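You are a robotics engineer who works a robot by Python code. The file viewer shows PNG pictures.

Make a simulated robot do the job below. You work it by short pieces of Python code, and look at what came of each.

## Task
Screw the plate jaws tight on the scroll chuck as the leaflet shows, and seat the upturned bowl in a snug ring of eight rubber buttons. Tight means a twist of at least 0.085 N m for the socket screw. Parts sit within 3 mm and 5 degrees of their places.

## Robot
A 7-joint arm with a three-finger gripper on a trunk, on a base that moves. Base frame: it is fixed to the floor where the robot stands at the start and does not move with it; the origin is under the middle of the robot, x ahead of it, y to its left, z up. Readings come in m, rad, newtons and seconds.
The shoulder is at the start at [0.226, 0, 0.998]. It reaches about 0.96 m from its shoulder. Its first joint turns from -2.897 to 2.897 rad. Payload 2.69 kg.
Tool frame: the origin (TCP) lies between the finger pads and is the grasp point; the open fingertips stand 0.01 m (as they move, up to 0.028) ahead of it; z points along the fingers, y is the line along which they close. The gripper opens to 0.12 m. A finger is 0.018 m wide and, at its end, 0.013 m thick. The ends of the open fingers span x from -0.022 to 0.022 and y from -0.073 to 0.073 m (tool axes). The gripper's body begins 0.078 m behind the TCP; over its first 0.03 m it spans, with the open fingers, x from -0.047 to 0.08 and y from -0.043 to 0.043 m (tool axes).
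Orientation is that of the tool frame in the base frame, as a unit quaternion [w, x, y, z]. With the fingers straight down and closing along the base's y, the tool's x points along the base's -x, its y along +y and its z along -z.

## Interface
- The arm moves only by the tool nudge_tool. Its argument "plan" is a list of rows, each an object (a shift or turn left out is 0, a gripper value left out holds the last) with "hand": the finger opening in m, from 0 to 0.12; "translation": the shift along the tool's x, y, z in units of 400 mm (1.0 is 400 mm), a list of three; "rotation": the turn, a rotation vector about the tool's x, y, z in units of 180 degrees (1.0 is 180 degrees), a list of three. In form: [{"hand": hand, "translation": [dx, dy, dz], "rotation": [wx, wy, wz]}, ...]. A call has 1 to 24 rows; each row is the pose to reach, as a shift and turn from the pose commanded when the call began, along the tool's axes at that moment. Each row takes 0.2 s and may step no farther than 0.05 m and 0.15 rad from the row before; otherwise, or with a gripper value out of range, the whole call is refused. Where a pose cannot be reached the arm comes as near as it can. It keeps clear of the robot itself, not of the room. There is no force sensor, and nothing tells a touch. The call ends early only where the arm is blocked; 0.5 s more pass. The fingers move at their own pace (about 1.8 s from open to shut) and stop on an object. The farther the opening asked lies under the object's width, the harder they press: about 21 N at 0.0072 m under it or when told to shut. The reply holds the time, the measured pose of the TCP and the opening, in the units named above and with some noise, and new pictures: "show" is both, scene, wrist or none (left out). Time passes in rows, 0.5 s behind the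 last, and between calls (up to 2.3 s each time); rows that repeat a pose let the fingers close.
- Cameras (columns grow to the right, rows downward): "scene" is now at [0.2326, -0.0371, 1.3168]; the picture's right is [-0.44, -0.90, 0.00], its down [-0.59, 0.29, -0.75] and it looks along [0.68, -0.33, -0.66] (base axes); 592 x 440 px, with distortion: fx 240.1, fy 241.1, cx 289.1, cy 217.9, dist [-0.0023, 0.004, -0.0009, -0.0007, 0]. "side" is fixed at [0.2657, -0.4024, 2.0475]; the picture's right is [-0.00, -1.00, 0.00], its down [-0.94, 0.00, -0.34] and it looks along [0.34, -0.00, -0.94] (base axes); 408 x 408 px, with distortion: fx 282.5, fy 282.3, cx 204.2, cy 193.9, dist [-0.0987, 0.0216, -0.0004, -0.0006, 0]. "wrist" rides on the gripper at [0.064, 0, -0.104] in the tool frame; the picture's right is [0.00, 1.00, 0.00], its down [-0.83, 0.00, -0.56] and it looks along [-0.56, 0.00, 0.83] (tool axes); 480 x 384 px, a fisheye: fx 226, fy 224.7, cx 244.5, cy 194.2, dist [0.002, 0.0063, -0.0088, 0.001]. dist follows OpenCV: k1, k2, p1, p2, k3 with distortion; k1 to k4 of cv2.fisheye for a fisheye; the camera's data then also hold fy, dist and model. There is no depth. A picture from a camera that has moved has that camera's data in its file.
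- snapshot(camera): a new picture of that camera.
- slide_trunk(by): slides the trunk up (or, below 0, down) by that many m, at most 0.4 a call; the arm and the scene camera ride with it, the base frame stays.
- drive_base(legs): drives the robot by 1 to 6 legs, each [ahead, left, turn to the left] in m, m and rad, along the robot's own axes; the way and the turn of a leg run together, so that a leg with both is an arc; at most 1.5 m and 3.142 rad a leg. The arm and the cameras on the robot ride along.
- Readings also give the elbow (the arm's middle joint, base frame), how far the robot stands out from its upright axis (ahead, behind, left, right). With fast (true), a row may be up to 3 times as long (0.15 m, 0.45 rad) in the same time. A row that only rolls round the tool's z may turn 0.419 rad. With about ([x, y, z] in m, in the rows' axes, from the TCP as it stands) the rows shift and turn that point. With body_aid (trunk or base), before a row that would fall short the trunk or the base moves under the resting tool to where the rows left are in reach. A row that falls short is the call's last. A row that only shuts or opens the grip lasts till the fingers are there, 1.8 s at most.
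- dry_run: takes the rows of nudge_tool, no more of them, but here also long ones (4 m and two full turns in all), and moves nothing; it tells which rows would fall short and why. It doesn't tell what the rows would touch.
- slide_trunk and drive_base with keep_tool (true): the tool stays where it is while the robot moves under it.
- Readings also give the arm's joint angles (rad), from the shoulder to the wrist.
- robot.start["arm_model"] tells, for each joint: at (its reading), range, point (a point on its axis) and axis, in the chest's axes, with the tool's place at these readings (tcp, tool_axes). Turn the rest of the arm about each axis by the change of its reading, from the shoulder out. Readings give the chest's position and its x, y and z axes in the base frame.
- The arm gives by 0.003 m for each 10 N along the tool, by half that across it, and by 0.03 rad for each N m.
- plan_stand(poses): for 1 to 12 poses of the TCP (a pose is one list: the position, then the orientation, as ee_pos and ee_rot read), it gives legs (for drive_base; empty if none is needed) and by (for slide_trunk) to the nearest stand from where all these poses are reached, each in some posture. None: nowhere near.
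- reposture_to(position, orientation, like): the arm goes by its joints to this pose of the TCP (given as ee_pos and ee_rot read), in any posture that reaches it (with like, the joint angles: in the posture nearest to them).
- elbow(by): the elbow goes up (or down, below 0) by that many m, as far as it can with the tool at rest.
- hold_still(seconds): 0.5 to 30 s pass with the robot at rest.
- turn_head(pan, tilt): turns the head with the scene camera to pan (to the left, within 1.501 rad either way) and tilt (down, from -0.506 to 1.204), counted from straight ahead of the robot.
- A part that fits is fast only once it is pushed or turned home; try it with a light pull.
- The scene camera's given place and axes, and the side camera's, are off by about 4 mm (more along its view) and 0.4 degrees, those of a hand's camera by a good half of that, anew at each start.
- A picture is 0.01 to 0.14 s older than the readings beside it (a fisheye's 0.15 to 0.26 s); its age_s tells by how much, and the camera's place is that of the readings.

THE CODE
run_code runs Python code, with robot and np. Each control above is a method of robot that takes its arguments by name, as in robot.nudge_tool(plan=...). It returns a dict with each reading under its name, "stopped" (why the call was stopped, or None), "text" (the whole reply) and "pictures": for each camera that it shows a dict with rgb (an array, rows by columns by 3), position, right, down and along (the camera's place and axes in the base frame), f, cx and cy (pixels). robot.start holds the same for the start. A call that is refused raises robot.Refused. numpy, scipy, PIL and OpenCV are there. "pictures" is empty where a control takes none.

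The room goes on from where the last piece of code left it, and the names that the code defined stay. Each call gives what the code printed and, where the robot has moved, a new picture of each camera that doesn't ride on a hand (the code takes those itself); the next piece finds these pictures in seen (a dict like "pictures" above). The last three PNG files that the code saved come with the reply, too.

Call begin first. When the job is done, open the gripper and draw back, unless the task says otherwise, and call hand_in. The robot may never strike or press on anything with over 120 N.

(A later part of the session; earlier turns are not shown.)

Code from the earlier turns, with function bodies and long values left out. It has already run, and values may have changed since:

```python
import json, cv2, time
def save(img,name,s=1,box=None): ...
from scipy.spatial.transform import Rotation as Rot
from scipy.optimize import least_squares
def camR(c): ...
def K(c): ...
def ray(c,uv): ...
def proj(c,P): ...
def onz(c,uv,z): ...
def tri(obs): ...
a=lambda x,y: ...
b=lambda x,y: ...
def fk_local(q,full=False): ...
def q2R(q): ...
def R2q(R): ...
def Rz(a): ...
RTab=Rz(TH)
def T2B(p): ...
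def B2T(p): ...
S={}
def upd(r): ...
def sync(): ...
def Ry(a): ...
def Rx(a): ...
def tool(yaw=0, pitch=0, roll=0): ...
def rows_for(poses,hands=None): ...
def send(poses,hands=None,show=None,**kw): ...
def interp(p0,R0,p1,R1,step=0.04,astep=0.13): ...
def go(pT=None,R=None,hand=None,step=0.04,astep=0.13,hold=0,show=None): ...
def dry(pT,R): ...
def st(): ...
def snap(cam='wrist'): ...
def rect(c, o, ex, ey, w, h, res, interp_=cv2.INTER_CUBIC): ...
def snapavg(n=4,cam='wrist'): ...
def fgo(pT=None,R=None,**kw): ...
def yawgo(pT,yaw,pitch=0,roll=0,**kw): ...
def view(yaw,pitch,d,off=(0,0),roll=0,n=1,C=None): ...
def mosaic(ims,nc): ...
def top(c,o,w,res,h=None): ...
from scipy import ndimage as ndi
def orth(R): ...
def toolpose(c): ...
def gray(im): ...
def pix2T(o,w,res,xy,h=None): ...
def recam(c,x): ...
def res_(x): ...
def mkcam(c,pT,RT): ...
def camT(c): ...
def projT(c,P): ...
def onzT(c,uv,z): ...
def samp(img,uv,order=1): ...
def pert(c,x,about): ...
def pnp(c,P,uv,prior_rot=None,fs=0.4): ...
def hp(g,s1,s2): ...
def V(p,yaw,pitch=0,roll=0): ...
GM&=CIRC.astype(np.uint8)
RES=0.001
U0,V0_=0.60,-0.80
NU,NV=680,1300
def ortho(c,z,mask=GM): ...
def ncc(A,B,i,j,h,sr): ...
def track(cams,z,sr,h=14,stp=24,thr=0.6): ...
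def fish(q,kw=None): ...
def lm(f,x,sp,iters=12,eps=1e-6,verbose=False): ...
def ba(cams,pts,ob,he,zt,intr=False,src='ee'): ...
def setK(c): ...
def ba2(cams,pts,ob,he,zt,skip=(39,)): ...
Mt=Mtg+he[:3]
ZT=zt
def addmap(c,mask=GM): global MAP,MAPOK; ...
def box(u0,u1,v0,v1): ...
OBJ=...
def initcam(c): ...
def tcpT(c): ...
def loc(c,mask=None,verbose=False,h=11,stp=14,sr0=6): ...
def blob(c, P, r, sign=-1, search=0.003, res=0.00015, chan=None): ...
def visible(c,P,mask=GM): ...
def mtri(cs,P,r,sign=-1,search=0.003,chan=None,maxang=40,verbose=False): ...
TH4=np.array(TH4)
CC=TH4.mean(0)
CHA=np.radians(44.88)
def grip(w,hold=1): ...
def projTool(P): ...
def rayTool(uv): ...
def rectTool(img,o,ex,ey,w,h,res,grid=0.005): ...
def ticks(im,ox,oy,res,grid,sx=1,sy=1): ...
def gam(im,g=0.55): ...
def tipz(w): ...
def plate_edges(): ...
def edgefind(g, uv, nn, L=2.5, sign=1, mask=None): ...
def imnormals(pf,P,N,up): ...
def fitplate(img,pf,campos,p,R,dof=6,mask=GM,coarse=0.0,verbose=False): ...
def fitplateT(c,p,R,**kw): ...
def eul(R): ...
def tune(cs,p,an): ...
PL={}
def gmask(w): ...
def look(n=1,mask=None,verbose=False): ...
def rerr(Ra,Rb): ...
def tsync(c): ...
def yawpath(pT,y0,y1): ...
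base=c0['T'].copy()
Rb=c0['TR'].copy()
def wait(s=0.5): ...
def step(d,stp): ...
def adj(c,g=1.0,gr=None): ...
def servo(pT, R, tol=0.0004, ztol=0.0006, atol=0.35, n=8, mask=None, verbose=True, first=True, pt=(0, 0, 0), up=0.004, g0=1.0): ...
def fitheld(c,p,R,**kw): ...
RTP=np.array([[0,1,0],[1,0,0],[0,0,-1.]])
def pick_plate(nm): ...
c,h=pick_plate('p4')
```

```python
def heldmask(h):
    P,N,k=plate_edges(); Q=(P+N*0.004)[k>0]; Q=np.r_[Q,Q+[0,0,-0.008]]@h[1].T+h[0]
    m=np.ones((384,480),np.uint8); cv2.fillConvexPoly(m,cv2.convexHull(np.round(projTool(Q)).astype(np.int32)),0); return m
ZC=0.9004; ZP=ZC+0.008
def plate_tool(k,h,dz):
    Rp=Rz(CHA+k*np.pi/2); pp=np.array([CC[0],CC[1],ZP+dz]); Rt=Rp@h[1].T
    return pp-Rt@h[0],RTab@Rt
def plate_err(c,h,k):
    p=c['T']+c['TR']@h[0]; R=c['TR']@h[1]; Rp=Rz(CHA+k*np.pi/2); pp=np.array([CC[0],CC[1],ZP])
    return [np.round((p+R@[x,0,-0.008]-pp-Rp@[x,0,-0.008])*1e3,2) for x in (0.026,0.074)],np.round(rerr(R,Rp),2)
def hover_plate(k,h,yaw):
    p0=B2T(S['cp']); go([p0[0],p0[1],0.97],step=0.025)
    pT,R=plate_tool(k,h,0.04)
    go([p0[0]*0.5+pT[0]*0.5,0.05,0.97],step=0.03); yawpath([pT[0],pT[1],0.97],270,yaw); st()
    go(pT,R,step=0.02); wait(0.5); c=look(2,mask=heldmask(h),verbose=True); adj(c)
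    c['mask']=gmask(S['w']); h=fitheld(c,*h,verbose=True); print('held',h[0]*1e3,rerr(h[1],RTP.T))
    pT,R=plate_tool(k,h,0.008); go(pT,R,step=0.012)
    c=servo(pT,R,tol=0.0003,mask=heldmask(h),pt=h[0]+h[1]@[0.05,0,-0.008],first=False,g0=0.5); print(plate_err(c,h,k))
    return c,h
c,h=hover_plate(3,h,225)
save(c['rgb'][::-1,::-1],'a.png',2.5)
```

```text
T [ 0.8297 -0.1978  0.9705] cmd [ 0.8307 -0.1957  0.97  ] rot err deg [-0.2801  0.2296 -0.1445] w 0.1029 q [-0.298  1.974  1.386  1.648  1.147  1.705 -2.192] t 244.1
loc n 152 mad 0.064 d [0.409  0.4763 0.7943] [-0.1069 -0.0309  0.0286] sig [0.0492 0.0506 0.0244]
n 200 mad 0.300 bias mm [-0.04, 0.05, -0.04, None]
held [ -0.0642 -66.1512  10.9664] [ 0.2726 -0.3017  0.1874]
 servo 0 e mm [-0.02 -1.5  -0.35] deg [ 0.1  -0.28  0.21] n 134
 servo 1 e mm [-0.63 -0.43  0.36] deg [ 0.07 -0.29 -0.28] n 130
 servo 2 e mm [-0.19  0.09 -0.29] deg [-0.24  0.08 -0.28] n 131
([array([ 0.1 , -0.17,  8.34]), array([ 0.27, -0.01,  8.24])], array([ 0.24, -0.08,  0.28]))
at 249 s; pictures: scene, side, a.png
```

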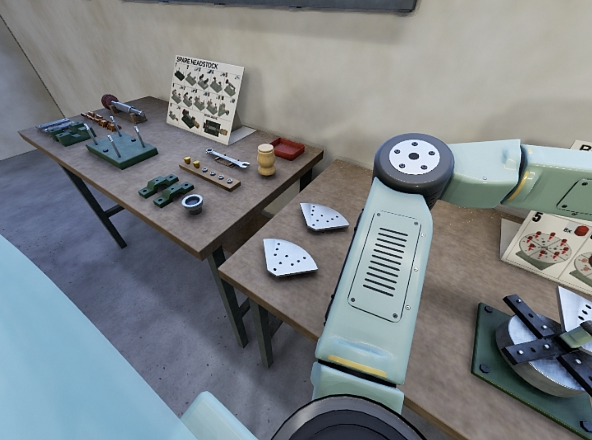

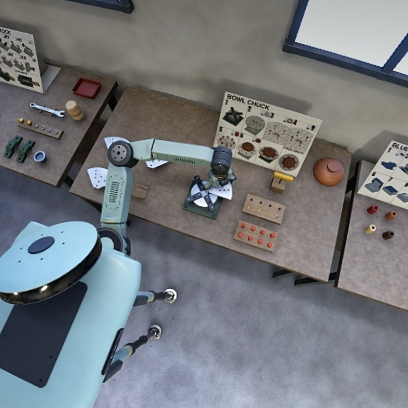

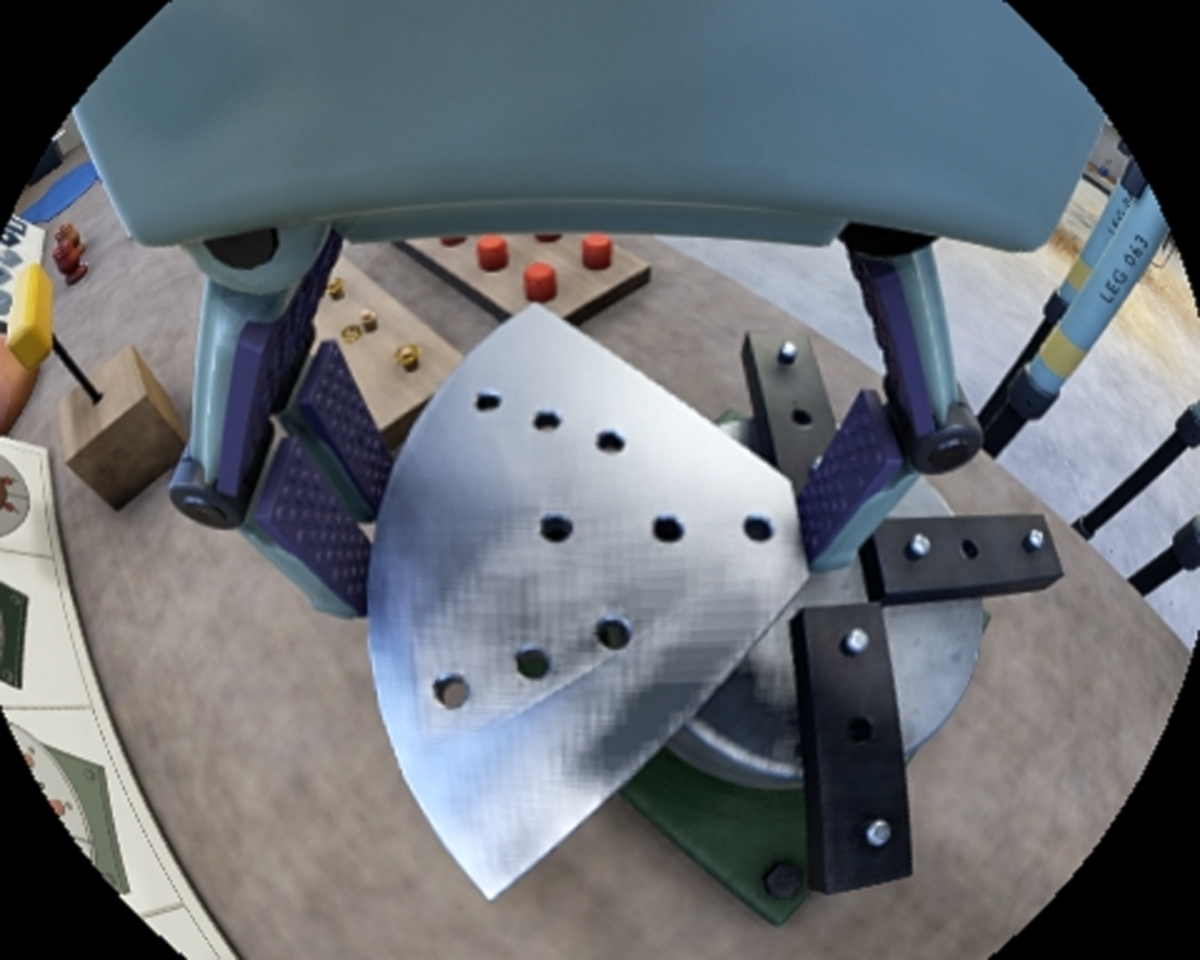

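```python
def lower_plate(k,h,dzs=(0.006,0.004,0.002,0.0005,-0.0005)):
    for dz in dzs:
        pT,R=plate_tool(k,h,dz); go(pT,R,step=0.001); wait(0.5); c=look(mask=heldmask(h)); c['mask']=gmask(S['w'])
        h2=fitheld(c,*h); e=plate_err(c,h2,k); print(dz,'tcp err',np.round((c['T']-pT)*1e3,2),'slip',np.round((h2[0]+h2[1]@[.066,0,0]-h[0]-h[1]@[.066,0,0])*1e3,2),e)
        if max(e[0][0][2],e[0][1][2])>max(dz,0)*1e3+1.3: print('BLOCKED'); return c,False
    return c,True
c,ok=lower_plate(3,h)
save(c['rgb'][::-1,::-1],'a.png',2.5)
```

```text
0.006 tcp err [-0.34 -0.1   0.31] slip [-0.01 -0.02 -0.18] ([array([-0.44, -0.16,  6.4 ]), array([-0.27,  0.01,  6.51])], array([ 0.2 , -0.38,  0.29]))
0.004 tcp err [-0.11 -0.17  0.32] slip [-0.03 -0.05 -0.19] ([array([-0.22, -0.2 ,  4.4 ]), array([-0.06, -0.05,  4.53])], array([ 0.22, -0.45,  0.26]))
0.002 tcp err [-0.1  -0.19  0.33] slip [-0.03 -0.06 -0.17] ([array([-0.22, -0.22,  2.37]), array([-0.06, -0.06,  2.52])], array([ 0.19, -0.44,  0.28]))
0.0005 tcp err [ 0.   -0.17  1.04] slip [-0.01 -0.06 -0.2 ] ([array([-0.11, -0.2 ,  1.61]), array([ 0.06, -0.03,  1.77])], array([ 0.2 , -0.46,  0.29]))
-0.0005 tcp err [-0.03 -0.37  0.89] slip [ 0.02 -0.06 -0.21] ([array([ 0.13, -0.23,  0.33]), array([-0.  , -0.35,  0.65])], array([-0.07, -0.47, -0.22]))
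at 255 s; pictures: scene, side, a.png
```

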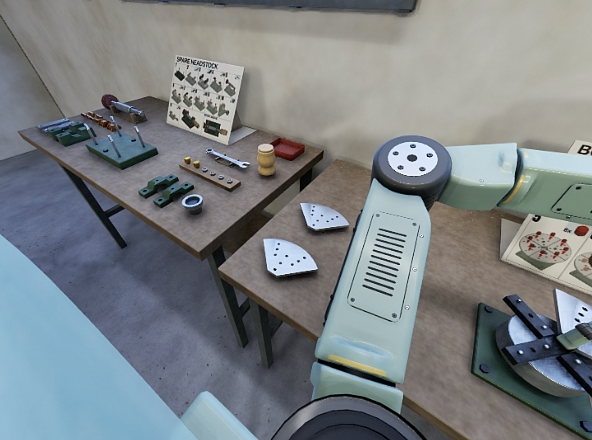

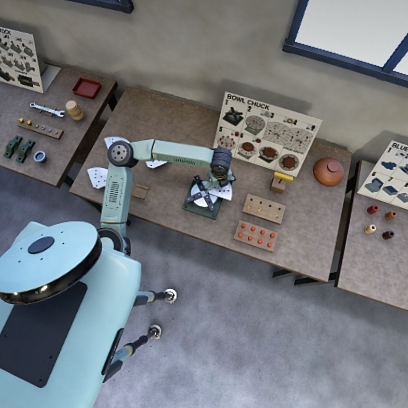

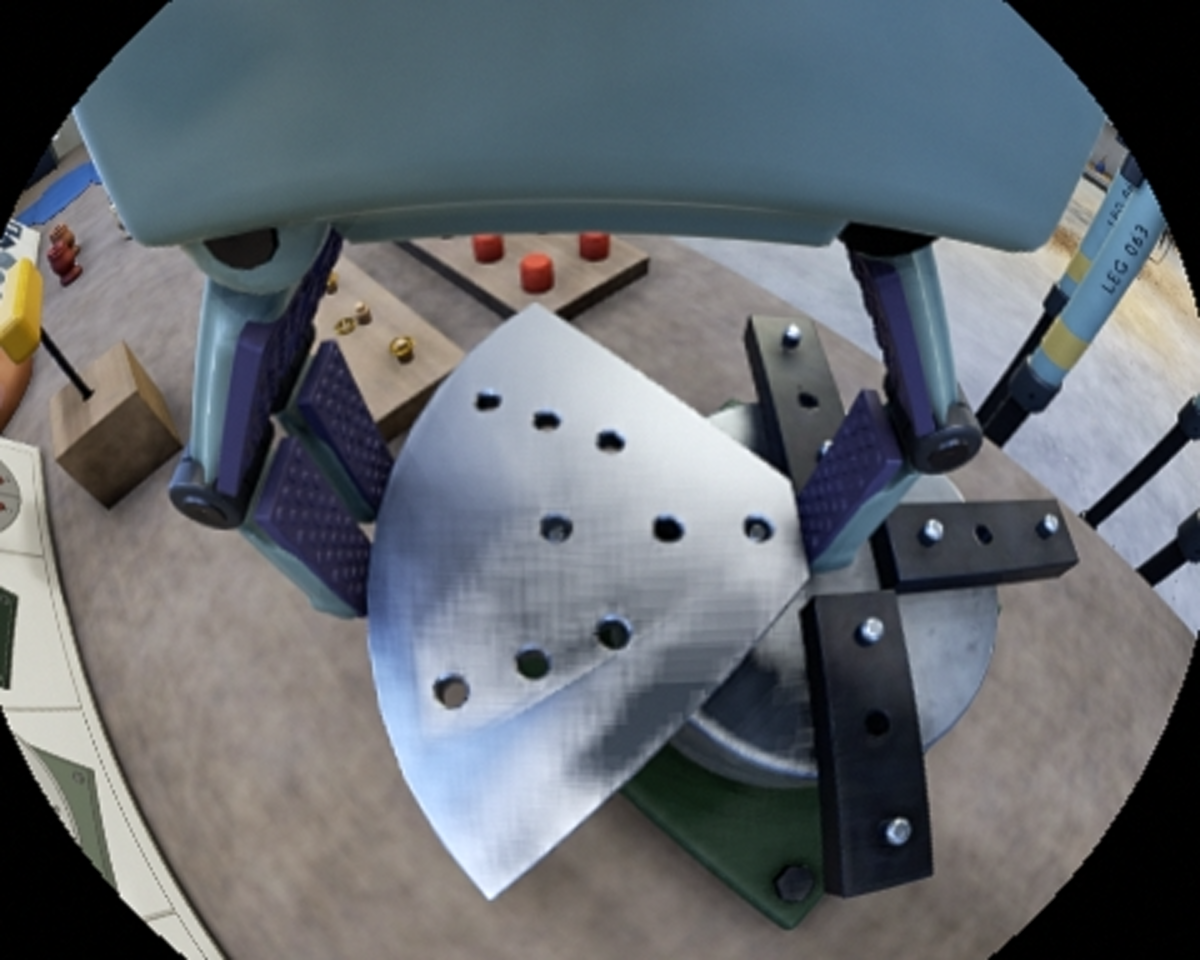

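```python
PLC={}
def release_plate(k,h):
    c,ok=lower_plate(k,h,(-0.0015,-0.003))
    pT,R=plate_tool(k,h,-0.0005); go(pT,R,step=0.002)
    grip(0.111,3); go(B2T(S['cp'])+[0,0,0.012],step=0.004); go(B2T(S['cp'])+[0,0,0.03],hand=0.116,step=0.015); wait(0.5)
    c=look(2,verbose=True); adj(c,0.5); Rp=Rz(CHA+k*np.pi/2); pp=np.array([CC[0],CC[1],ZP])
    p,R=fitplateT(c,pp,Rp,mask=c['mask'],verbose=True); PLC[k]=(p,R)
    print('seat',(p+R@[0.048,0,0]-pp-Rp@[0.048,0,0])*1e3,rerr(R,Rp)); return c
c=release_plate(3,h)
save(c['rgb'][::-1,::-1],'a.png',2.5)
```

```text
-0.0015 tcp err [-0.1  -0.35  1.92] slip [ 0.   -0.06 -0.16] ([array([ 0.08, -0.2 ,  0.23]), array([-0.07, -0.34,  0.64])], array([-0.14, -0.55, -0.24]))
-0.003 tcp err [-0.39  0.08  3.22] slip [ 0.02 -0.03 -0.19] ([array([-0.26,  0.23,  0.26]), array([-0.38,  0.1 ,  0.44])], array([-0.02, -0.27, -0.21]))
loc n 171 mad 0.073 d [ 0.5463  0.1958 -0.1704] [ 0.0458  0.0042 -0.0924] sig [0.0424 0.0401 0.0216]
n 238 mad 0.280 bias mm [0.02, 0.01, 0.06, -0.21]
seat [-0.2323  0.1181  0.335 ] [ 0.0661  0.0277 -0.2001]
at 261 s; pictures: scene, side, a.png
```

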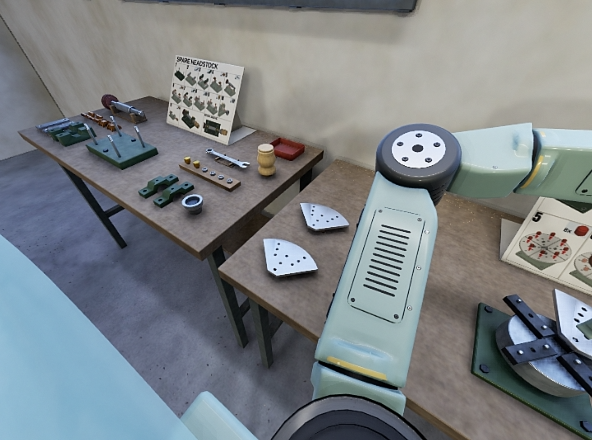

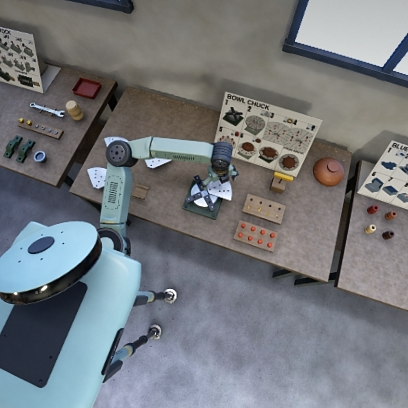

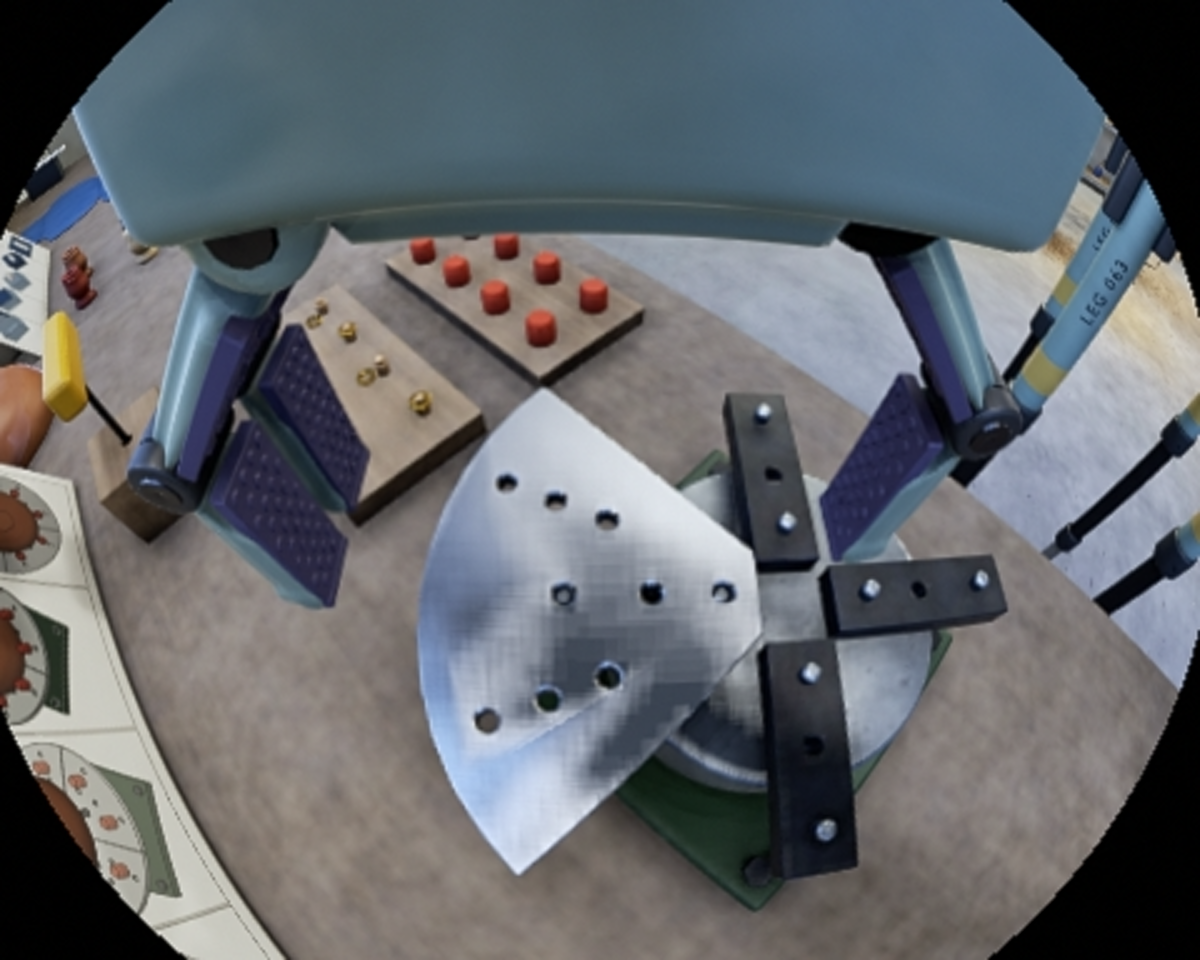

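```python
def to_plate(nm,yaw):
    p0=B2T(S['cp']); go([p0[0],p0[1],0.98]); p=PL[nm][0]
    yawpath([0.80,0.05,0.98],yaw,270); go([p[0]+0.0664,p[1],0.93],tool(270)); wait(0.5); adj(look()); st()
to_plate('p2',225)
c,h=pick_plate('p2')
c,h=hover_plate(2,h,135)
save(c['rgb'][::-1,::-1],'a.png',2)
```

```text
T [0.89   0.1391 0.9301] cmd [0.8904 0.1409 0.9296] rot err deg [0.0424 0.0092 0.0279] w 0.1158 q [-1.065  1.869  1.363  1.791  1.23   1.695 -2.351] t 265.2
n 244 mad 0.244 bias mm [-0.04, 0.0, -0.11, -0.11]
[0.8244 0.1411 0.8425] [ 0.      0.     -0.1488]
 servo 0 e mm [ 0.92 -0.95  0.24] deg [ 0.21 -0.06  0.24] n 68
 servo 1 e mm [ 0.12  0.27 -0.87] deg [ 0.21 -0.03 -0.26] n 69
 servo 2 e mm [ 0.74  0.67 -1.06] deg [-0.48  0.12 -0.26] n 68
 servo 3 e mm [ 0.68  0.7  -1.23] deg [-0.49  0.08 -0.24] n 68
 servo 4 e mm [ 0.64  0.48 -0.2 ] deg [ 0.25 -0.02  0.24] n 67
 servo 5 e mm [ 0.08  1.4  -0.09] deg [ 0.23 -0.04  0.25] n 68
 servo 6 e mm [-0.71  0.76 -0.15] deg [ 0.23 -0.05 -0.25] n 65
 servo 7 e mm [-0.05 -0.16  0.75] deg [ 0.25 -0.04 -0.24] n 66
 servo 8 e mm [0.8  0.57 0.36] deg [-0.44  0.1   0.25] n 67
w 0.1028
n 218 mad 0.246 bias mm [-0.03, 0.05, -0.05, None]
held [  0.2095 -66.0359  10.6223] [ 0.3567 -0.5754 -0.219 ] pred [  0.1437 -65.6297  10.7116]
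n 218 mad 0.228 bias mm [-0.04, 0.05, -0.05, None]
held [  0.1919 -66.0256  10.8403] [ 0.2695 -0.5979 -0.2128] 0.1028
T [ 0.7363 -0.1964  0.969 ] cmd [ 0.7369 -0.1952  0.97  ] rot err deg [ 0.1475 -0.3859  0.1842] w 0.1028 q [-0.297  1.862  1.208  1.918  1.171  1.798 -0.934] t 289.1
loc n 61 mad 0.066 d [-0.3461 -0.133   0.0591] [-0.0084 -0.0958  0.0197] sig [0.1145 0.1008 0.1065]
n 189 mad 0.345 bias mm [0.02, 0.02, -0.04, None]
held [ -0.0583 -65.8064  10.3025] [ 0.6428 -0.8556 -0.4237]
 servo 0 e mm [ 1.2   0.46 -0.09] deg [-0.02  0.08  0.19] n 39
 servo 1 e mm [-0.22 -0.44 -0.7 ] deg [0.02 0.05 0.17] n 34
 servo 2 e mm [ 0.54  0.11 -0.32] deg [0.03 0.06 0.18] n 37
 servo 3 e mm [ 0.27 -0.03 -0.82] deg [0.03 0.05 0.17] n 40
 servo 4 e mm [ 0.39  0.1  -0.31] deg [-0.03  0.08  0.19] n 38
 servo 5 e mm [-0.68 -0.63  0.68] deg [ 0.    0.08 -0.32] n 37
 servo 6 e mm [-0.77 -0.6   0.06] deg [-0.01  0.07 -0.33] n 41
 servo 7 e mm [-0.04  0.38  0.35] deg [-0.28 -0.05 -0.07] n 39
 servo 8 e mm [-0.22  0.26 -0.32] deg [-0.26 -0.06 -0.06] n 35
([array([ 0.21, -0.25,  8.38]), array([ 0.24, -0.28,  8.26])], array([0.26, 0.06, 0.06]))
at 303 s; pictures: scene, side, a.png
```

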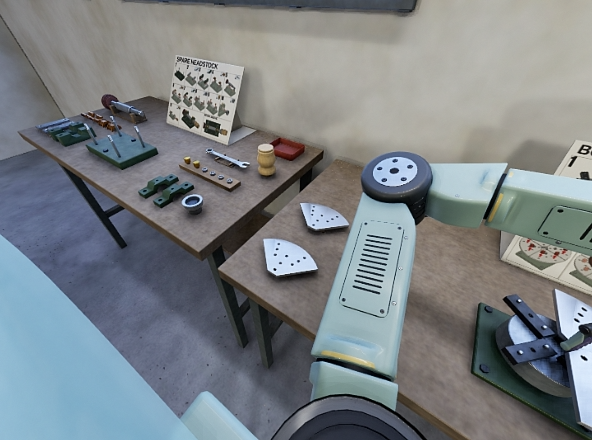

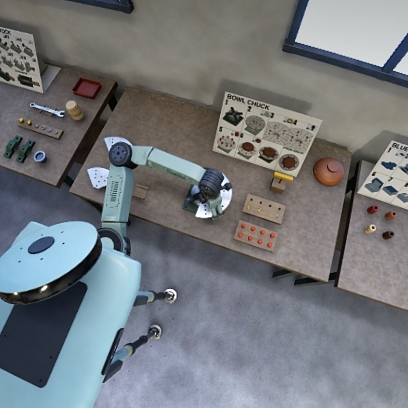

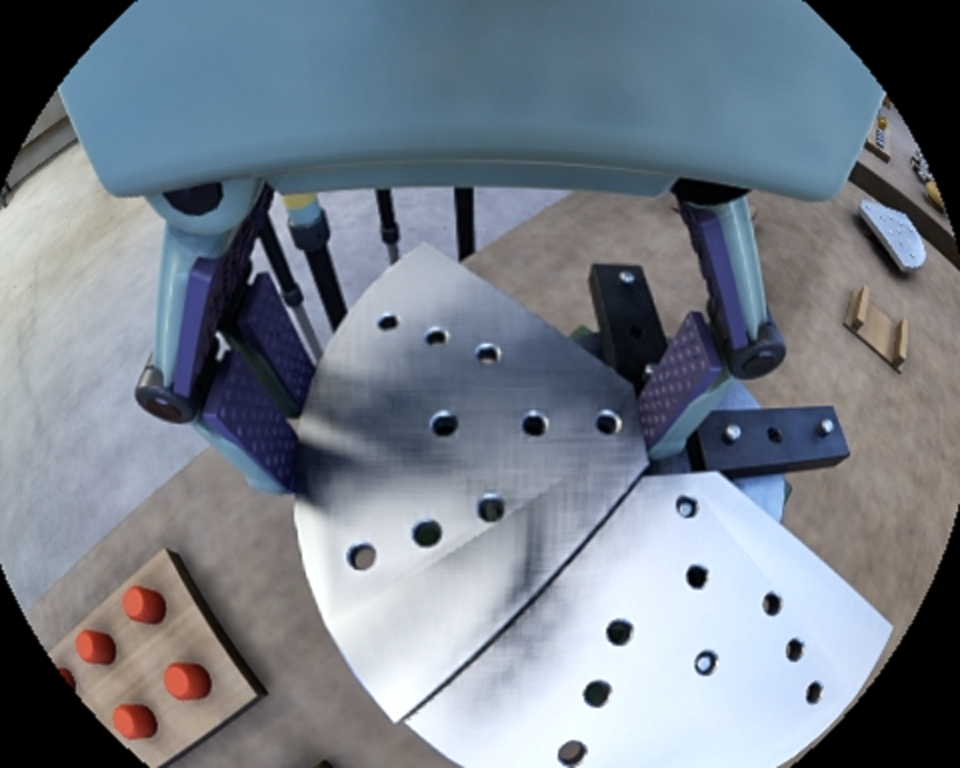

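```python
h=((h[0]+np.array([0.1919,-66.0256,10.8403])*1e-3)/2,Rot.from_rotvec(np.radians([0.35,-0.65,-0.27])).as_matrix()@RTP.T)
c,ok=lower_plate(2,h)
if ok: c=release_plate(2,h)
save(c['rgb'][::-1,::-1],'a.png',2)
```

```text
0.006 tcp err [ 0.34 -0.04  0.5 ] slip [ 0.08 -0.07 -0.05] ([array([ 0.36, -0.04,  6.4 ]), array([ 0.39, -0.08,  6.59])], array([-0.11,  0.21,  0.06]))
0.004 tcp err [ 0.3  -0.27  0.75] slip [ 0.1  -0.07 -0.1 ] ([array([ 0.4 , -0.29,  4.82]), array([ 0.4 , -0.29,  4.85])], array([0.08, 0.12, 0.  ]))
0.002 tcp err [-0.35 -0.34 -0.3 ] slip [ 0.1   0.01 -0.04] ([array([-0.35, -0.44,  1.62]), array([-0.36, -0.43,  1.76])], array([-0.03,  0.2 , -0.01]))
0.0005 tcp err [-0.61 -0.2   0.5 ] slip [ 0.06  0.1  -0.01] ([array([-0.72, -0.28,  1.06]), array([-0.66, -0.33,  0.99])], array([0.13, 0.01, 0.1 ]))
-0.0005 tcp err [-0.5  -0.19  0.45] slip [0.05 0.11 0.04] ([array([-0.6 , -0.17,  0.16]), array([-0.54, -0.23, -0.14])], array([ 0.51, -0.  ,  0.1 ]))
-0.0015 tcp err [-0.57 -0.25  1.33] slip [0.05 0.1  0.05] ([array([-0.65, -0.19,  0.11]), array([-0.59, -0.25, -0.28])], array([ 0.6 , -0.07,  0.1 ]))
-0.003 tcp err [-0.56 -0.12  2.7 ] slip [0.06 0.12 0.07] ([array([-0.6 , -0.05,  0.07]), array([-0.54, -0.11, -0.45])], array([ 0.79, -0.11,  0.11]))
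loc n 94 mad 0.083 d [-0.378  -0.9309 -0.8777] [ 0.1372  0.049  -0.0544] sig [0.063  0.0725 0.0638]
n 246 mad 0.232 bias mm [0.05, 0.02, -0.0, 0.04]
seat [ 0.0411 -0.4726 -0.0805] [ 0.2104 -0.0493  0.1175]
at 315 s; pictures: scene, side, a.png
```

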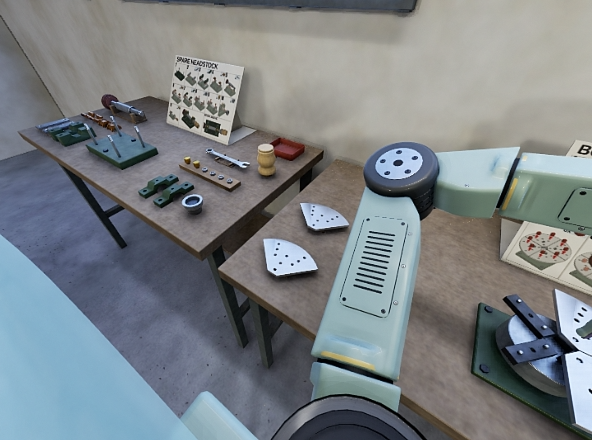

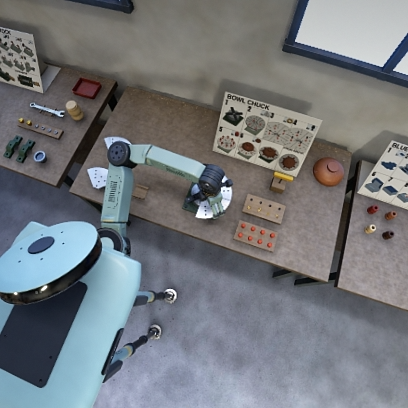

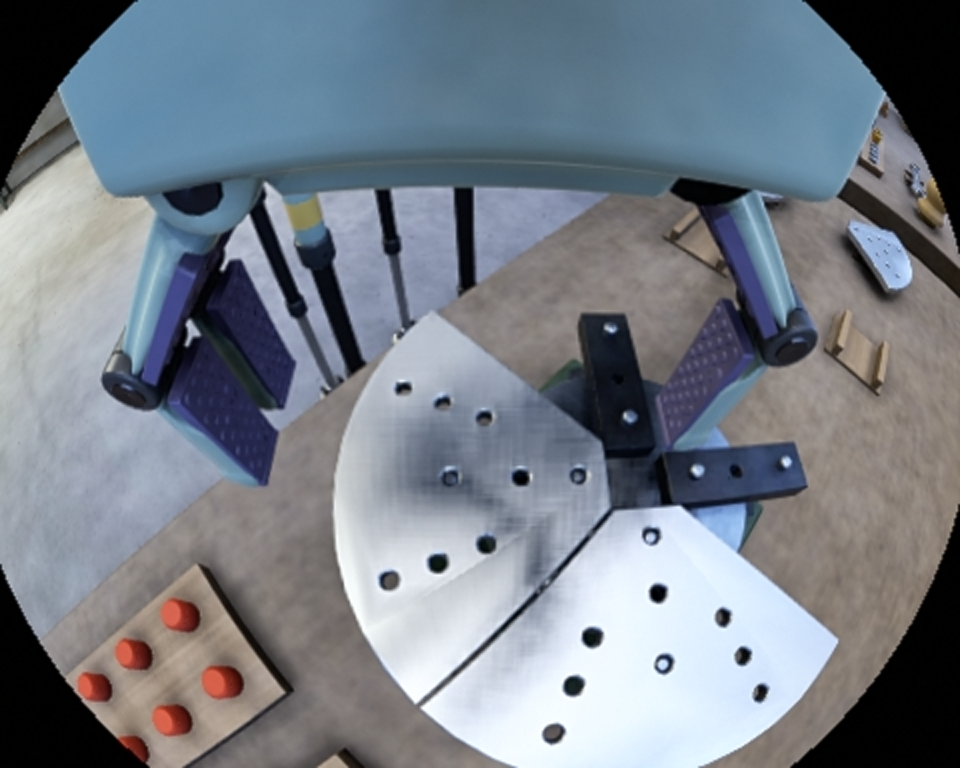

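```python
def pick_plate(nm):
    p,R=PL[nm]; yaw=270+eul(R)[2]; ctr=p+R@[0.0664,0,0]
    go([ctr[0],ctr[1],0.885],tool(yaw),hand=0.116); wait(0.5); c=look(); adj(c,0.7)
    p,R=fitplateT(c,p,R,dof=3,coarse=0.003,mask=c['mask'],verbose=True); PL[nm]=(p,R); print(p,eul(R))
    yaw=270+eul(R)[2]; ctr=p+R@[0.0664,0,0]
    c=servo([ctr[0],ctr[1],0.8534],tool(yaw),tol=0.0009,ztol=0.0005,atol=0.45,g0=0.5)
    grip(0.104,1); grip(0.09,3); wait(0.5); print('w',S['w'])
    c=look(); h0=(c['TR'].T@(p-c['T']),c['TR'].T@R); h=fitheld(c,*h0,verbose=True); print('held',h[0]*1e3,rerr(h[1],RTP.T),'pred',h0[0]*1e3)
    go(B2T(S['cp'])+[0,0,0.02],step=0.007); wait(0.5)
    c=look(2); h=fitheld(c,*h,verbose=True); print('held',h[0]*1e3,rerr(h[1],RTP.T),S['w'])
    return c,h
def hover_plate(k,h,yaw):
    p0=B2T(S['cp']); go([p0[0],p0[1],0.97],step=0.025)
    pT,R=plate_tool(k,h,0.03)
    go([p0[0]*0.5+pT[0]*0.5,0.05,0.97],step=0.03); yawpath([pT[0],pT[1],0.97],270,yaw); st()
    go(pT,R,step=0.02); wait(0.5); c=look(2,mask=heldmask(h),verbose=True); adj(c)
    c['mask']=gmask(S['w']); h2=fitheld(c,*h,verbose=True); print('held',h2[0]*1e3,rerr(h2[1],RTP.T))
    if np.linalg.norm(h2[0]-h[0])>0.001: h=h2
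    pT,R=plate_tool(k,h,0.008); go(pT,R,step=0.012)
    c=servo(pT,R,tol=0.0004,ztol=0.001,atol=0.4,mask=heldmask(h),pt=h[0]+h[1]@[0.05,0,-0.008],first=False,g0=0.5); print(plate_err(c,h,k))
    return c,h
to_plate('p3',135)
c,h=pick_plate('p3')
c,h=hover_plate(1,h,45)
save(c['rgb'][::-1,::-1],'a.png',2)
```

```text
T [0.7126 0.3432 0.9313] cmd [0.7122 0.3433 0.9306] rot err deg [ 0.0431 -0.0014  0.1311] w 0.1157 q [-1.799  1.798  1.22   2.066  1.197  1.759 -1.911] t 324.0
n 247 mad 0.205 bias mm [-0.04, -0.03, -0.02, -0.08]
[0.645  0.3416 0.8425] [ 0.      0.     -0.2207]
 servo 0 e mm [0.17 0.18 0.57] deg [-0.06 -0.17 -0.11] n 34
 servo 1 e mm [-0.03  0.02  0.24] deg [-0.03 -0.15 -0.12] n 34
w 0.1027
n 209 mad 0.211 bias mm [-0.03, -0.01, -0.01, None]
held [  0.1766 -65.9393  10.8224] [ 0.0873 -0.0543  0.1045] pred [  0.3531 -66.1633  10.9889]
n 203 mad 0.229 bias mm [-0.04, -0.01, -0.01, None]
held [  0.1758 -65.9002  11.0299] [ 0.0265 -0.1327  0.1058] 0.1027
T [ 0.7376 -0.1046  0.9693] cmd [ 0.7376 -0.1022  0.97  ] rot err deg [ 0.0864 -0.3519  0.1042] w 0.1027 q [-0.579  1.852  1.127  2.079  1.103  1.801  0.74 ] t 343.2
loc n 15 mad 0.061 d [-0.1753 -0.4865 -0.3985] [0.0674 0.0322 0.0051] sig [0.4747 0.2158 0.3661]
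n 212 mad 0.217 bias mm [-0.04, 0.04, -0.02, None]
held [  0.2726 -65.9883  10.426 ] [ 0.3241 -0.1395  0.1497]
 servo 0 e mm [-0.57  0.93 -0.29] deg [ 0.1  -0.11  0.05] n 24
 servo 1 e mm [-1.2   0.34 -0.95] deg [ 0.14 -0.07  0.13] n 24
 servo 2 e mm [-0.08  0.18  0.4 ] deg [ 0.13 -0.12  0.08] n 24
([array([ 0.05, -0.2 ,  7.61]), array([ 0.1 , -0.15,  7.6 ])], array([-0.13,  0.12, -0.08]))
at 348 s; pictures: scene, side, a.png
```

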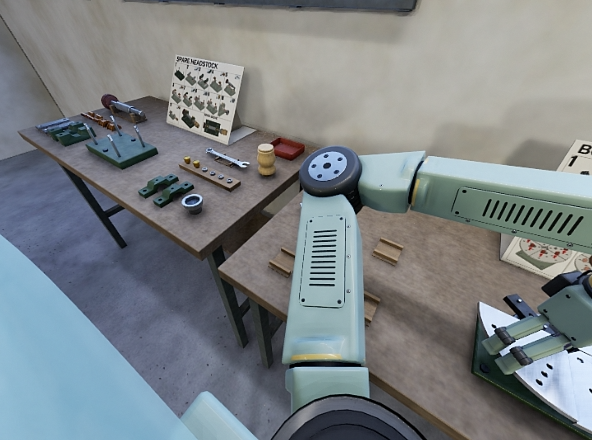

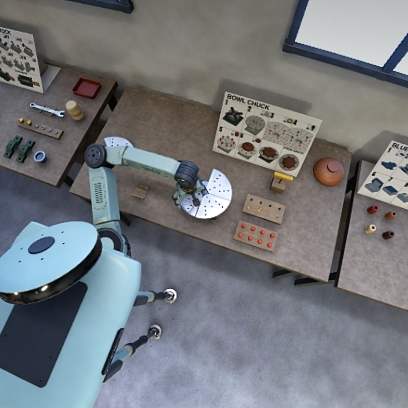

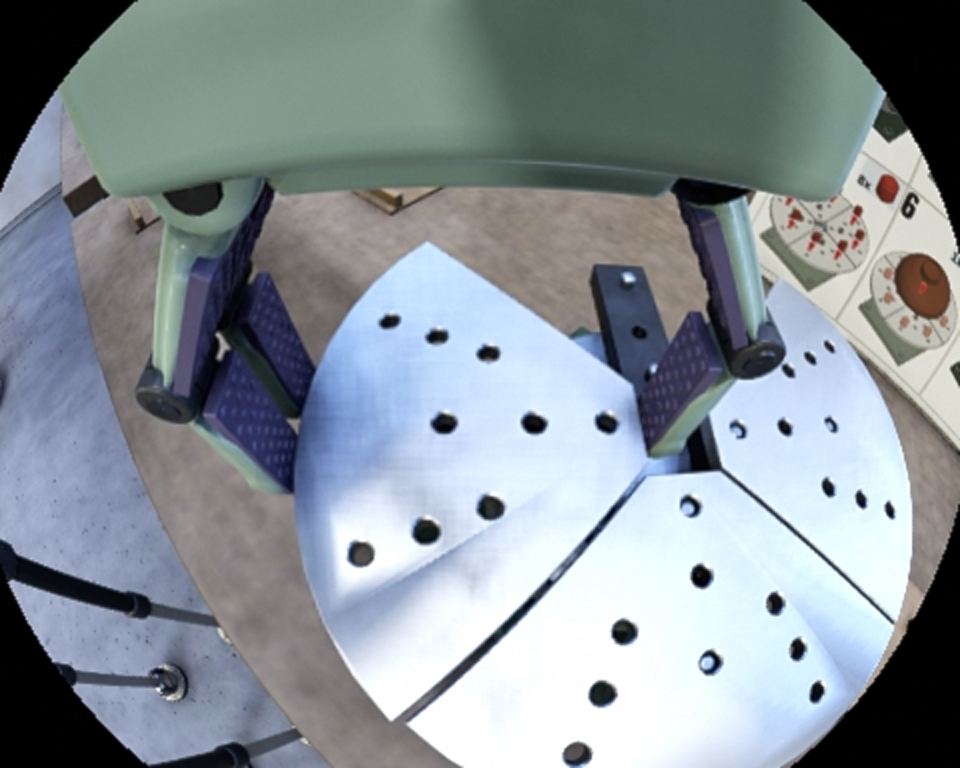

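```python
def flat(p,R,z=0.9085):
    a_=eul(R)[2]; m=p+R@[0.06,0,0]; R2=Rz(np.radians(a_)); q=m-R2@[0.06,0,0]; q[2]=z; return q,R2
for k in PLC: PLC[k]=flat(*PLC[k])
EXCL=[]   # (centre, radius, height) cylinders that hide plate edges
def loc(c,mask=None,verbose=False,h=10,stp=12,sr0=6,plates=True):
    mask=GM if mask is None else mask
    c0=initcam(c); cc=c0; ab=tcpT(c0)[0]; okm=MAPOK&~OBJ; x=np.zeros(6)
    usep=plates and len(PLC)>0 and np.hypot(*(ab-CC)[:2])<0.2
    tm=mask.copy()
    if PLC:
        for k,(p,R) in PLC.items():
            P_,N_,kd=plate_edges(); Q=(P_+N_*0.003)[kd>0]; Q=np.r_[Q,Q+[0,0,-0.008]]@R.T+p
            d=(Q-camT(c0)[0])@camT(c0)[1]
            if (d[:,2]>0).all(): cv2.fillConvexPoly(tm,cv2.convexHull(np.round(projT(c0,Q)).astype(np.int32)),0)
    if usep:
        P_,N_,kd=plate_edges(); W=np.concatenate([P_@R.T+p for p,R in PLC.values()]); NW=np.concatenate([N_@R.T for p,R in PLC.values()]); kd=np.tile(kd,len(PLC))
        g=ndi.spline_filter(gray(c['rgb']),3); pm=mask.copy()
        for q,r_,hh in EXCL:
            an=np.arange(12)*np.pi/6; Q=np.concatenate([np.c_[q[0]+r_*np.cos(an),q[1]+r_*np.sin(an),np.full(12,q[2]+z_)] for z_ in (0,hh)])
            cv2.fillConvexPoly(pm,cv2.convexHull(np.round(projT(c0,Q)).astype(np.int32)),0)
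    for it,sr in enumerate((sr0,2,0) if usep else (sr0,2)):
        if sr:
            H,ok,foot=ortho(cc,ZT,tm)
            ok=cv2.erode((ok&okm).astype(np.uint8),np.ones((2*h+1,2*h+1),np.uint8))>0
            P=[];uv=[]
            for i in range(20,NU-20,stp):
                for j in range(20,NV-20,stp):
                    if not ok[i,j]: continue
                    m=ncc(H,MAP,i,j,h,sr)
                    if m and m[2]>0.68:
                        P.append([U0+(i+m[0])*RES,V0_+(j+m[1])*RES,ZT]); uv.append([U0+i*RES,V0_+j*RES,ZT])
            P=np.array(P).reshape(-1,3); uv=projT(cc,np.array(uv).reshape(-1,3))
        ne=0
        if usep and (it>0 or len(P)<12):
            e_uv,nn,_=imnormals(lambda X:projT(cc,X),W,NW,np.array([0,0,1.])); off,stg=edgefind(g,e_uv,nn,(3,1.5,1.2)[it],1,pm); cp=camT(cc)[0]
            dist=np.linalg.norm(cp-W,axis=1); use=(stg>12)&(((cp-W)*NW).sum(1)/dist<0.06)&((cp[2]-W[:,2])/dist>0.6); ne=use.sum(); tg=(e_uv+off[:,None]*nn)[use]; n_=nn[use]; Wu=W[use]
        if len(P)+ne/10<8:
            print('loc: few patches',len(P),ne); cc['n']=len(P); cc['T'],cc['TR']=tcpT(cc); return cc
        def f(x):
            cx=pert(c0,x,ab); r=(projT(cx,P)-uv).ravel()/0.1
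            if ne:
                e=((projT(cx,Wu)-tg)*n_).sum(1)/0.3; e=np.sign(e)*np.sqrt(np.log1p(e*e)); r=np.r_[r,e*0.6]
            return np.r_[r,x[:3]/0.002,x[3:]/0.002]
        s=least_squares(f,x,x_scale=1e-3,loss='soft_l1',f_scale=2); s=least_squares(f,s.x,x_scale=1e-3,loss='cauchy',f_scale=2.5); x=s.x
        cc=pert(c0,x,ab)
    cc['n']=len(P)+ne//10; cc['sig']=np.sqrt(np.diag(np.linalg.inv(s.jac.T@s.jac))); cc['mad']=0.148*np.median(np.abs(s.fun[:2*len(P)])) if len(P) else 0
    cc['T'],cc['TR']=tcpT(cc); cc['dx']=s.x
    if verbose: print('loc n',len(P),ne,'mad %.3f'%cc['mad'],'d',s.x[:3]*1e3,np.degrees(s.x[3:]),'sig',cc['sig'][:3]*1e3)
    return cc
c_=snapavg(2); m=gmask(S['w'])&heldmask(h)
t0=time.time(); ca=loc(c_,m,True,plates=False); cb=loc(c_,m,True); print(time.time()-t0,plate_err(ca,h,1),plate_err(cb,h,1))
```

```text
loc n 37 0 mad 0.072 d [ 0.1386 -0.7097  0.147 ] [-0.0542  0.0622  0.0578] sig [0.221  0.0959 0.1767]
loc n 37 188 mad 0.068 d [-0.3568 -0.754  -0.1504] [ 0.0063 -0.06   -0.014 ] sig [0.0648 0.0766 0.0529]
1.6462526321411133 ([array([-0.23, -0.1 ,  7.66]), array([-0.15, -0.03,  7.57])], array([-0.18,  0.03, -0.12])) ([array([-0.72, -0.16,  7.39]), array([-0.6 , -0.05,  7.27])], array([-0.12, -0.09, -0.19]))
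at 348 s; pictures: none, as the robot has not moved
```

```python
e0=(TH4[0]-CC)/np.linalg.norm(TH4[0]-CC)
for cx in (ca,cb):
    print((blob(cx,TH4[0],0.003,-1,0.0015)[0]-TH4[0])*1e3,(blob(cx,CC+e0*0.074+[0,0,0.0051],0.0025,1,0.0015)[0]-CC-e0*0.074)*1e3)
    for k in (2,3):
        p,R=fitplateT(cx,*PLC[k],dof=3,mask=m); print('  ',k,(p+R@[.05,0,0]-PLC[k][0]-PLC[k][1]@[.05,0,0])*1e3,rerr(R,PLC[k][1]))
pT,R=plate_tool(1,h,0.008)
c=servo(pT,R,tol=0.0004,ztol=0.001,atol=0.4,mask=heldmask(h),pt=h[0]+h[1]@[0.05,0,-0.008],first=False,g0=0.4); print(plate_err(c,h,1))
```

```text
[0.36   0.3492 0.    ] [0.3333 0.4241 5.1   ]
   2 [0.6097 0.8779 0.    ] [0.     0.     0.2014]
   3 [0.4285 0.2813 0.    ] [0.     0.     0.2538]
[-0.2255  0.199   0.    ] [-0.1976  0.2366  5.1   ]
   2 [-0.0381  1.0055  0.    ] [0.     0.     0.0047]
   3 [-0.3414  0.2828  0.    ] [0.     0.     0.1049]
 servo 0 e mm [0.53 0.09 0.74] deg [0.09 0.06 0.19] n 55
 servo 1 e mm [-0.27 -0.45 -0.02] deg [0.13 0.09 0.2 ] n 54
 servo 2 e mm [-0.1  -0.05  0.14] deg [0.11 0.06 0.19] n 54
([array([ 0.04, -0.01,  7.91]), array([0.16, 0.11, 7.81])], array([-0.11, -0.06, -0.19]))
at 352 s; pictures: scene, side
```

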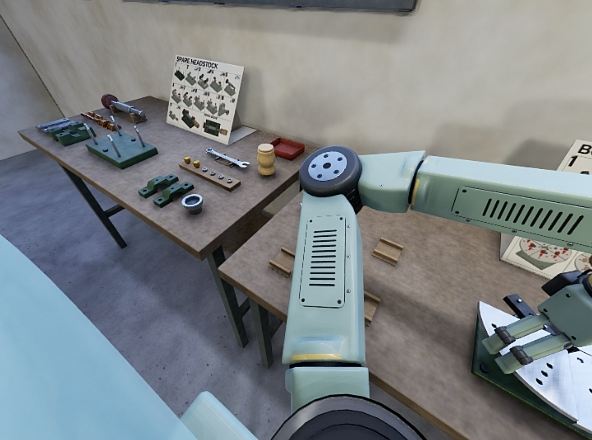

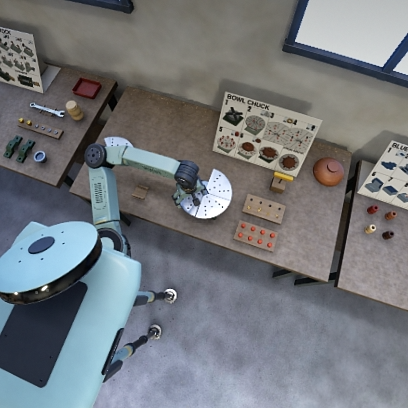

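```python
c,ok=lower_plate(1,h)
if ok:
    c=release_plate(1,h); PLC[1]=flat(*PLC[1])
    def seats(c,dof=3):
        out={}
        for k in PLC:
            Rp=Rz(CHA+k*np.pi/2); pp=np.array([CC[0],CC[1],ZP])
            try:
                p,R=fitplateT(c,*PLC[k],dof=dof,mask=c['mask']); out[k]=(p,R)
                print('  ',k,np.round((p+R@[0.048,0,0]-pp-Rp@[0.048,0,0])*1e3,2),np.round(rerr(R,Rp),2),end='')
            except Exception as ex: print(k,ex)
        print(); return out
    for i in range(4):
        wait(2); c=snapavg(1); m=gmask(S['w']); c=loc(c,m,plates=False); c['mask']=m; seats(c)
save(c['rgb'][::-1,::-1],'a.png',2)
```

```text
0.006 tcp err [ 0.29  0.19 -0.21] slip [-0.01 -0.1  -0.3 ] ([array([ 0.28, -0.06,  6.33]), array([0.43, 0.08, 6.04])], array([-0.35, -0.15, -0.24]))
0.004 tcp err [0.01 0.14 0.31] slip [-0.01 -0.09 -0.3 ] ([array([-0.01, -0.08,  4.81]), array([0.13, 0.05, 4.57])], array([-0.29, -0.11, -0.23]))
0.002 tcp err [-0.19 -0.06 -0.99] slip [ 0.   -0.08 -0.22] ([array([-0.07, -0.02,  1.2 ]), array([-0.19, -0.13,  1.24])], array([-0.02,  0.09,  0.19]))
0.0005 tcp err [-0.24  0.01 -0.37] slip [ 0.01 -0.1  -0.21] ([array([-0.08,  0.03,  0.36]), array([-0.22, -0.1 ,  0.33])], array([-0.08,  0.04,  0.23]))
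-0.0005 tcp err [-0.35  0.08  0.37] slip [ 0.   -0.09 -0.21] ([array([-0.18,  0.09,  0.17]), array([-0.31, -0.04,  0.06])], array([-0.14, -0.04,  0.22]))
-0.0015 tcp err [-0.37  0.1   1.32] slip [ 0.   -0.09 -0.2 ] ([array([-0.18,  0.13,  0.1 ]), array([-0.3 ,  0.01, -0.  ])], array([-0.05, -0.12,  0.2 ]))
-0.003 tcp err [-0.36 -0.02  2.77] slip [ 0.01 -0.07 -0.26] ([array([-0.15,  0.04,  0.16]), array([-0.29, -0.1 ,  0.  ])], array([-0.04, -0.23,  0.23]))
loc n 120 337 mad 0.067 d [-0.2012  0.0696  0.3599] [ 0.0876 -0.02    0.0561] sig [0.0543 0.0569 0.0521]
n 247 mad 0.181 bias mm [0.01, 0.02, -0.01, -0.05]
seat [-0.0609 -0.0984 -0.0725] [ 0.0358 -0.0947  0.27  ]
   3 [-0.12  0.46  0.1 ] [0.   0.   0.15]   2 [0.5  0.36 0.1 ] [0.   0.   0.28]   1 [ 0.22 -0.05  0.1 ] [0.  0.  0.3]
   3 [-0.29  0.46  0.1 ] [0.  0.  0.1]   2 [0.35 0.38 0.1 ] [0.   0.   0.25]   1 [ 0.12 -0.06  0.1 ] [0.   0.   0.28]
   3 [-0.21  0.42  0.1 ] [0.   0.   0.13]   2 [0.41 0.35 0.1 ] [0.   0.   0.27]   1 [ 0.14 -0.07  0.1 ] [0.   0.   0.29]
   3 [-0.22  0.43  0.1 ] [0.   0.   0.14]   2 [0.42 0.33 0.1 ] [0.   0.   0.27]   1 [ 0.15 -0.09  0.1 ] [0.  0.  0.3]
at 371 s; pictures: scene, side, a.png
```

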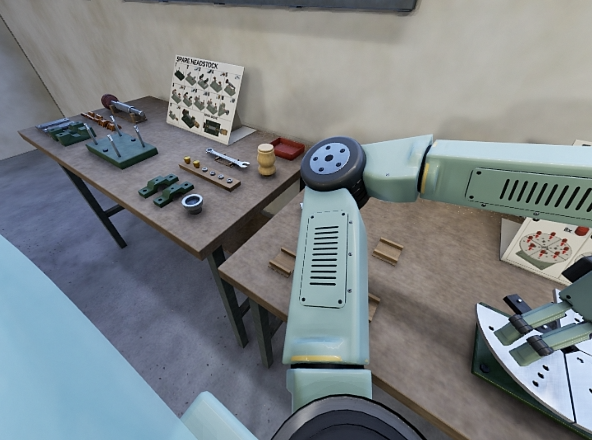

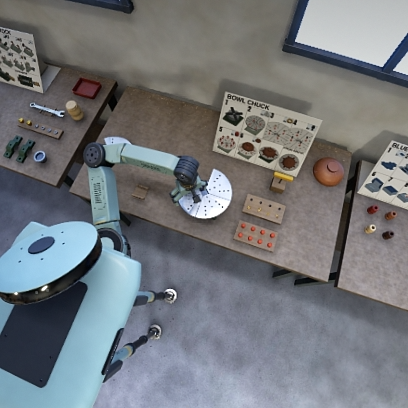

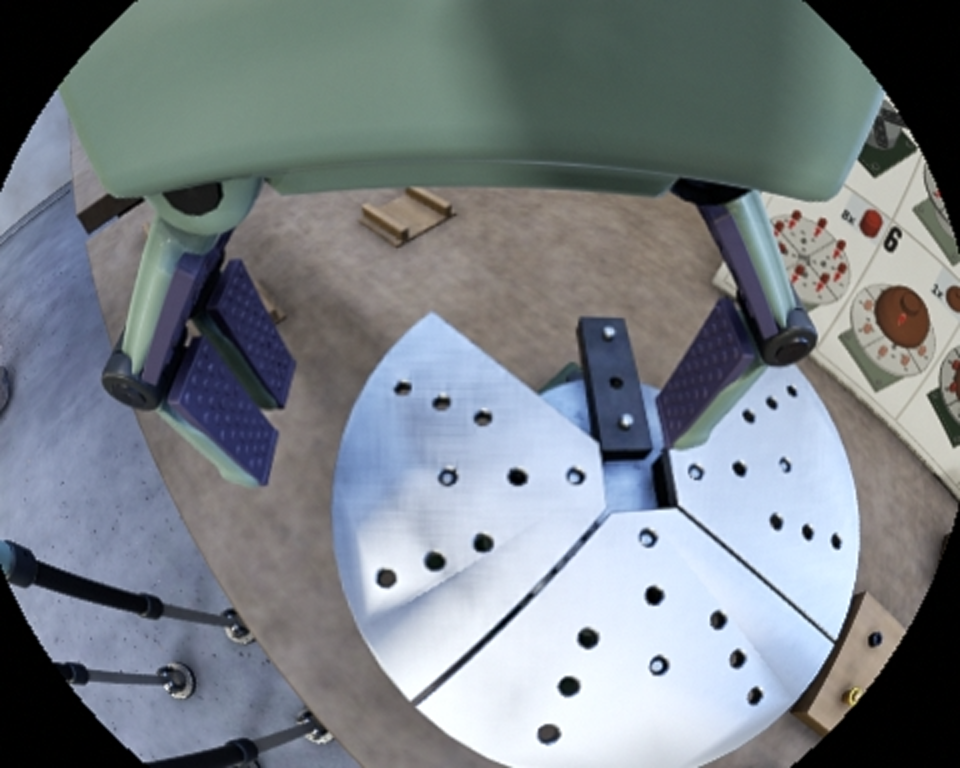

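```python
PLC.update(seats(c))
to_plate('p1',45)
c,h=pick_plate('p1')
c,h=hover_plate(0,h,-45)
c['mask']=gmask(S['w'])&heldmask(h); seats(c)
save(c['rgb'][::-1,::-1],'a.png',2)
```

```text
3 [-0.22  0.43  0.1 ] [0.   0.   0.14]   2 [0.42 0.33 0.1 ] [0.   0.   0.27]   1 [ 0.15 -0.09  0.1 ] [0.  0.  0.3]
T [0.8935 0.3414 0.9292] cmd [0.8926 0.3414 0.929 ] rot err deg [-0.018  -0.2091  0.0514] w 0.1155 q [-1.288  1.806  1.372  1.536  1.34   1.777 -1.861] t 381.7
n 245 mad 0.242 bias mm [-0.07, -0.18, -0.08, -0.16]
[0.8249 0.341  0.8425] [ 0.      0.     -0.1435]
 servo 0 e mm [ 0.37 -0.67 -0.52] deg [-0.21 -0.36  0.13] n 72
 servo 1 e mm [ 0.29 -0.71 -0.27] deg [ 0.2  -0.12  0.15] n 72
w 0.1029
n 215 mad 0.200 bias mm [-0.07, 0.01, -0.02, None]
held [ -0.6845 -65.9743  11.2202] [ 0.3181  0.1141 -0.0635] pred [ -0.7734 -65.9317  11.305 ]
n 216 mad 0.226 bias mm [-0.08, 0.03, -0.03, None]
held [ -0.7026 -65.9601  11.1399] [ 0.4004  0.1127 -0.0663] 0.1029
T [ 0.8301 -0.1025  0.9688] cmd [ 0.8302 -0.102   0.97  ] rot err deg [ 0.0104 -0.4723  0.1842] w 0.1029 q [-0.532  1.845  1.225  1.82   1.216  1.822  2.546] t 403.7
loc n 102 356 mad 0.073 d [ 0.1356 -0.6406 -0.3805] [ 0.0081 -0.0341  0.0006] sig [0.042  0.0548 0.0489]
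n 193 mad 0.280 bias mm [0.01, -0.0, -0.02, None]
held [ -0.8263 -66.0595  11.529 ] [ 0.1022  0.121  -0.0597]
 servo 0 e mm [0.06 1.07 0.32] deg [ 0.17 -0.13  0.16] n 127
 servo 1 e mm [ 0.58  0.29 -0.49] deg [ 0.17 -0.12  0.16] n 128
 servo 2 e mm [ 0.02  0.23 -0.33] deg [-0.11  0.26  0.17] n 127
([array([-0.08, -0.18,  8.23]), array([ 0.03, -0.28,  8.44])], array([ 0.11, -0.26, -0.17]))
   3 [-0.46  0.05  0.1 ] [ 0.    0.   -0.02]   2 [0.32 0.21 0.1 ] [0.   0.   0.07]   1 [ 0.36 -0.09  0.1 ] [0.   0.   0.24]
at 409 s; pictures: scene, side, a.png
```

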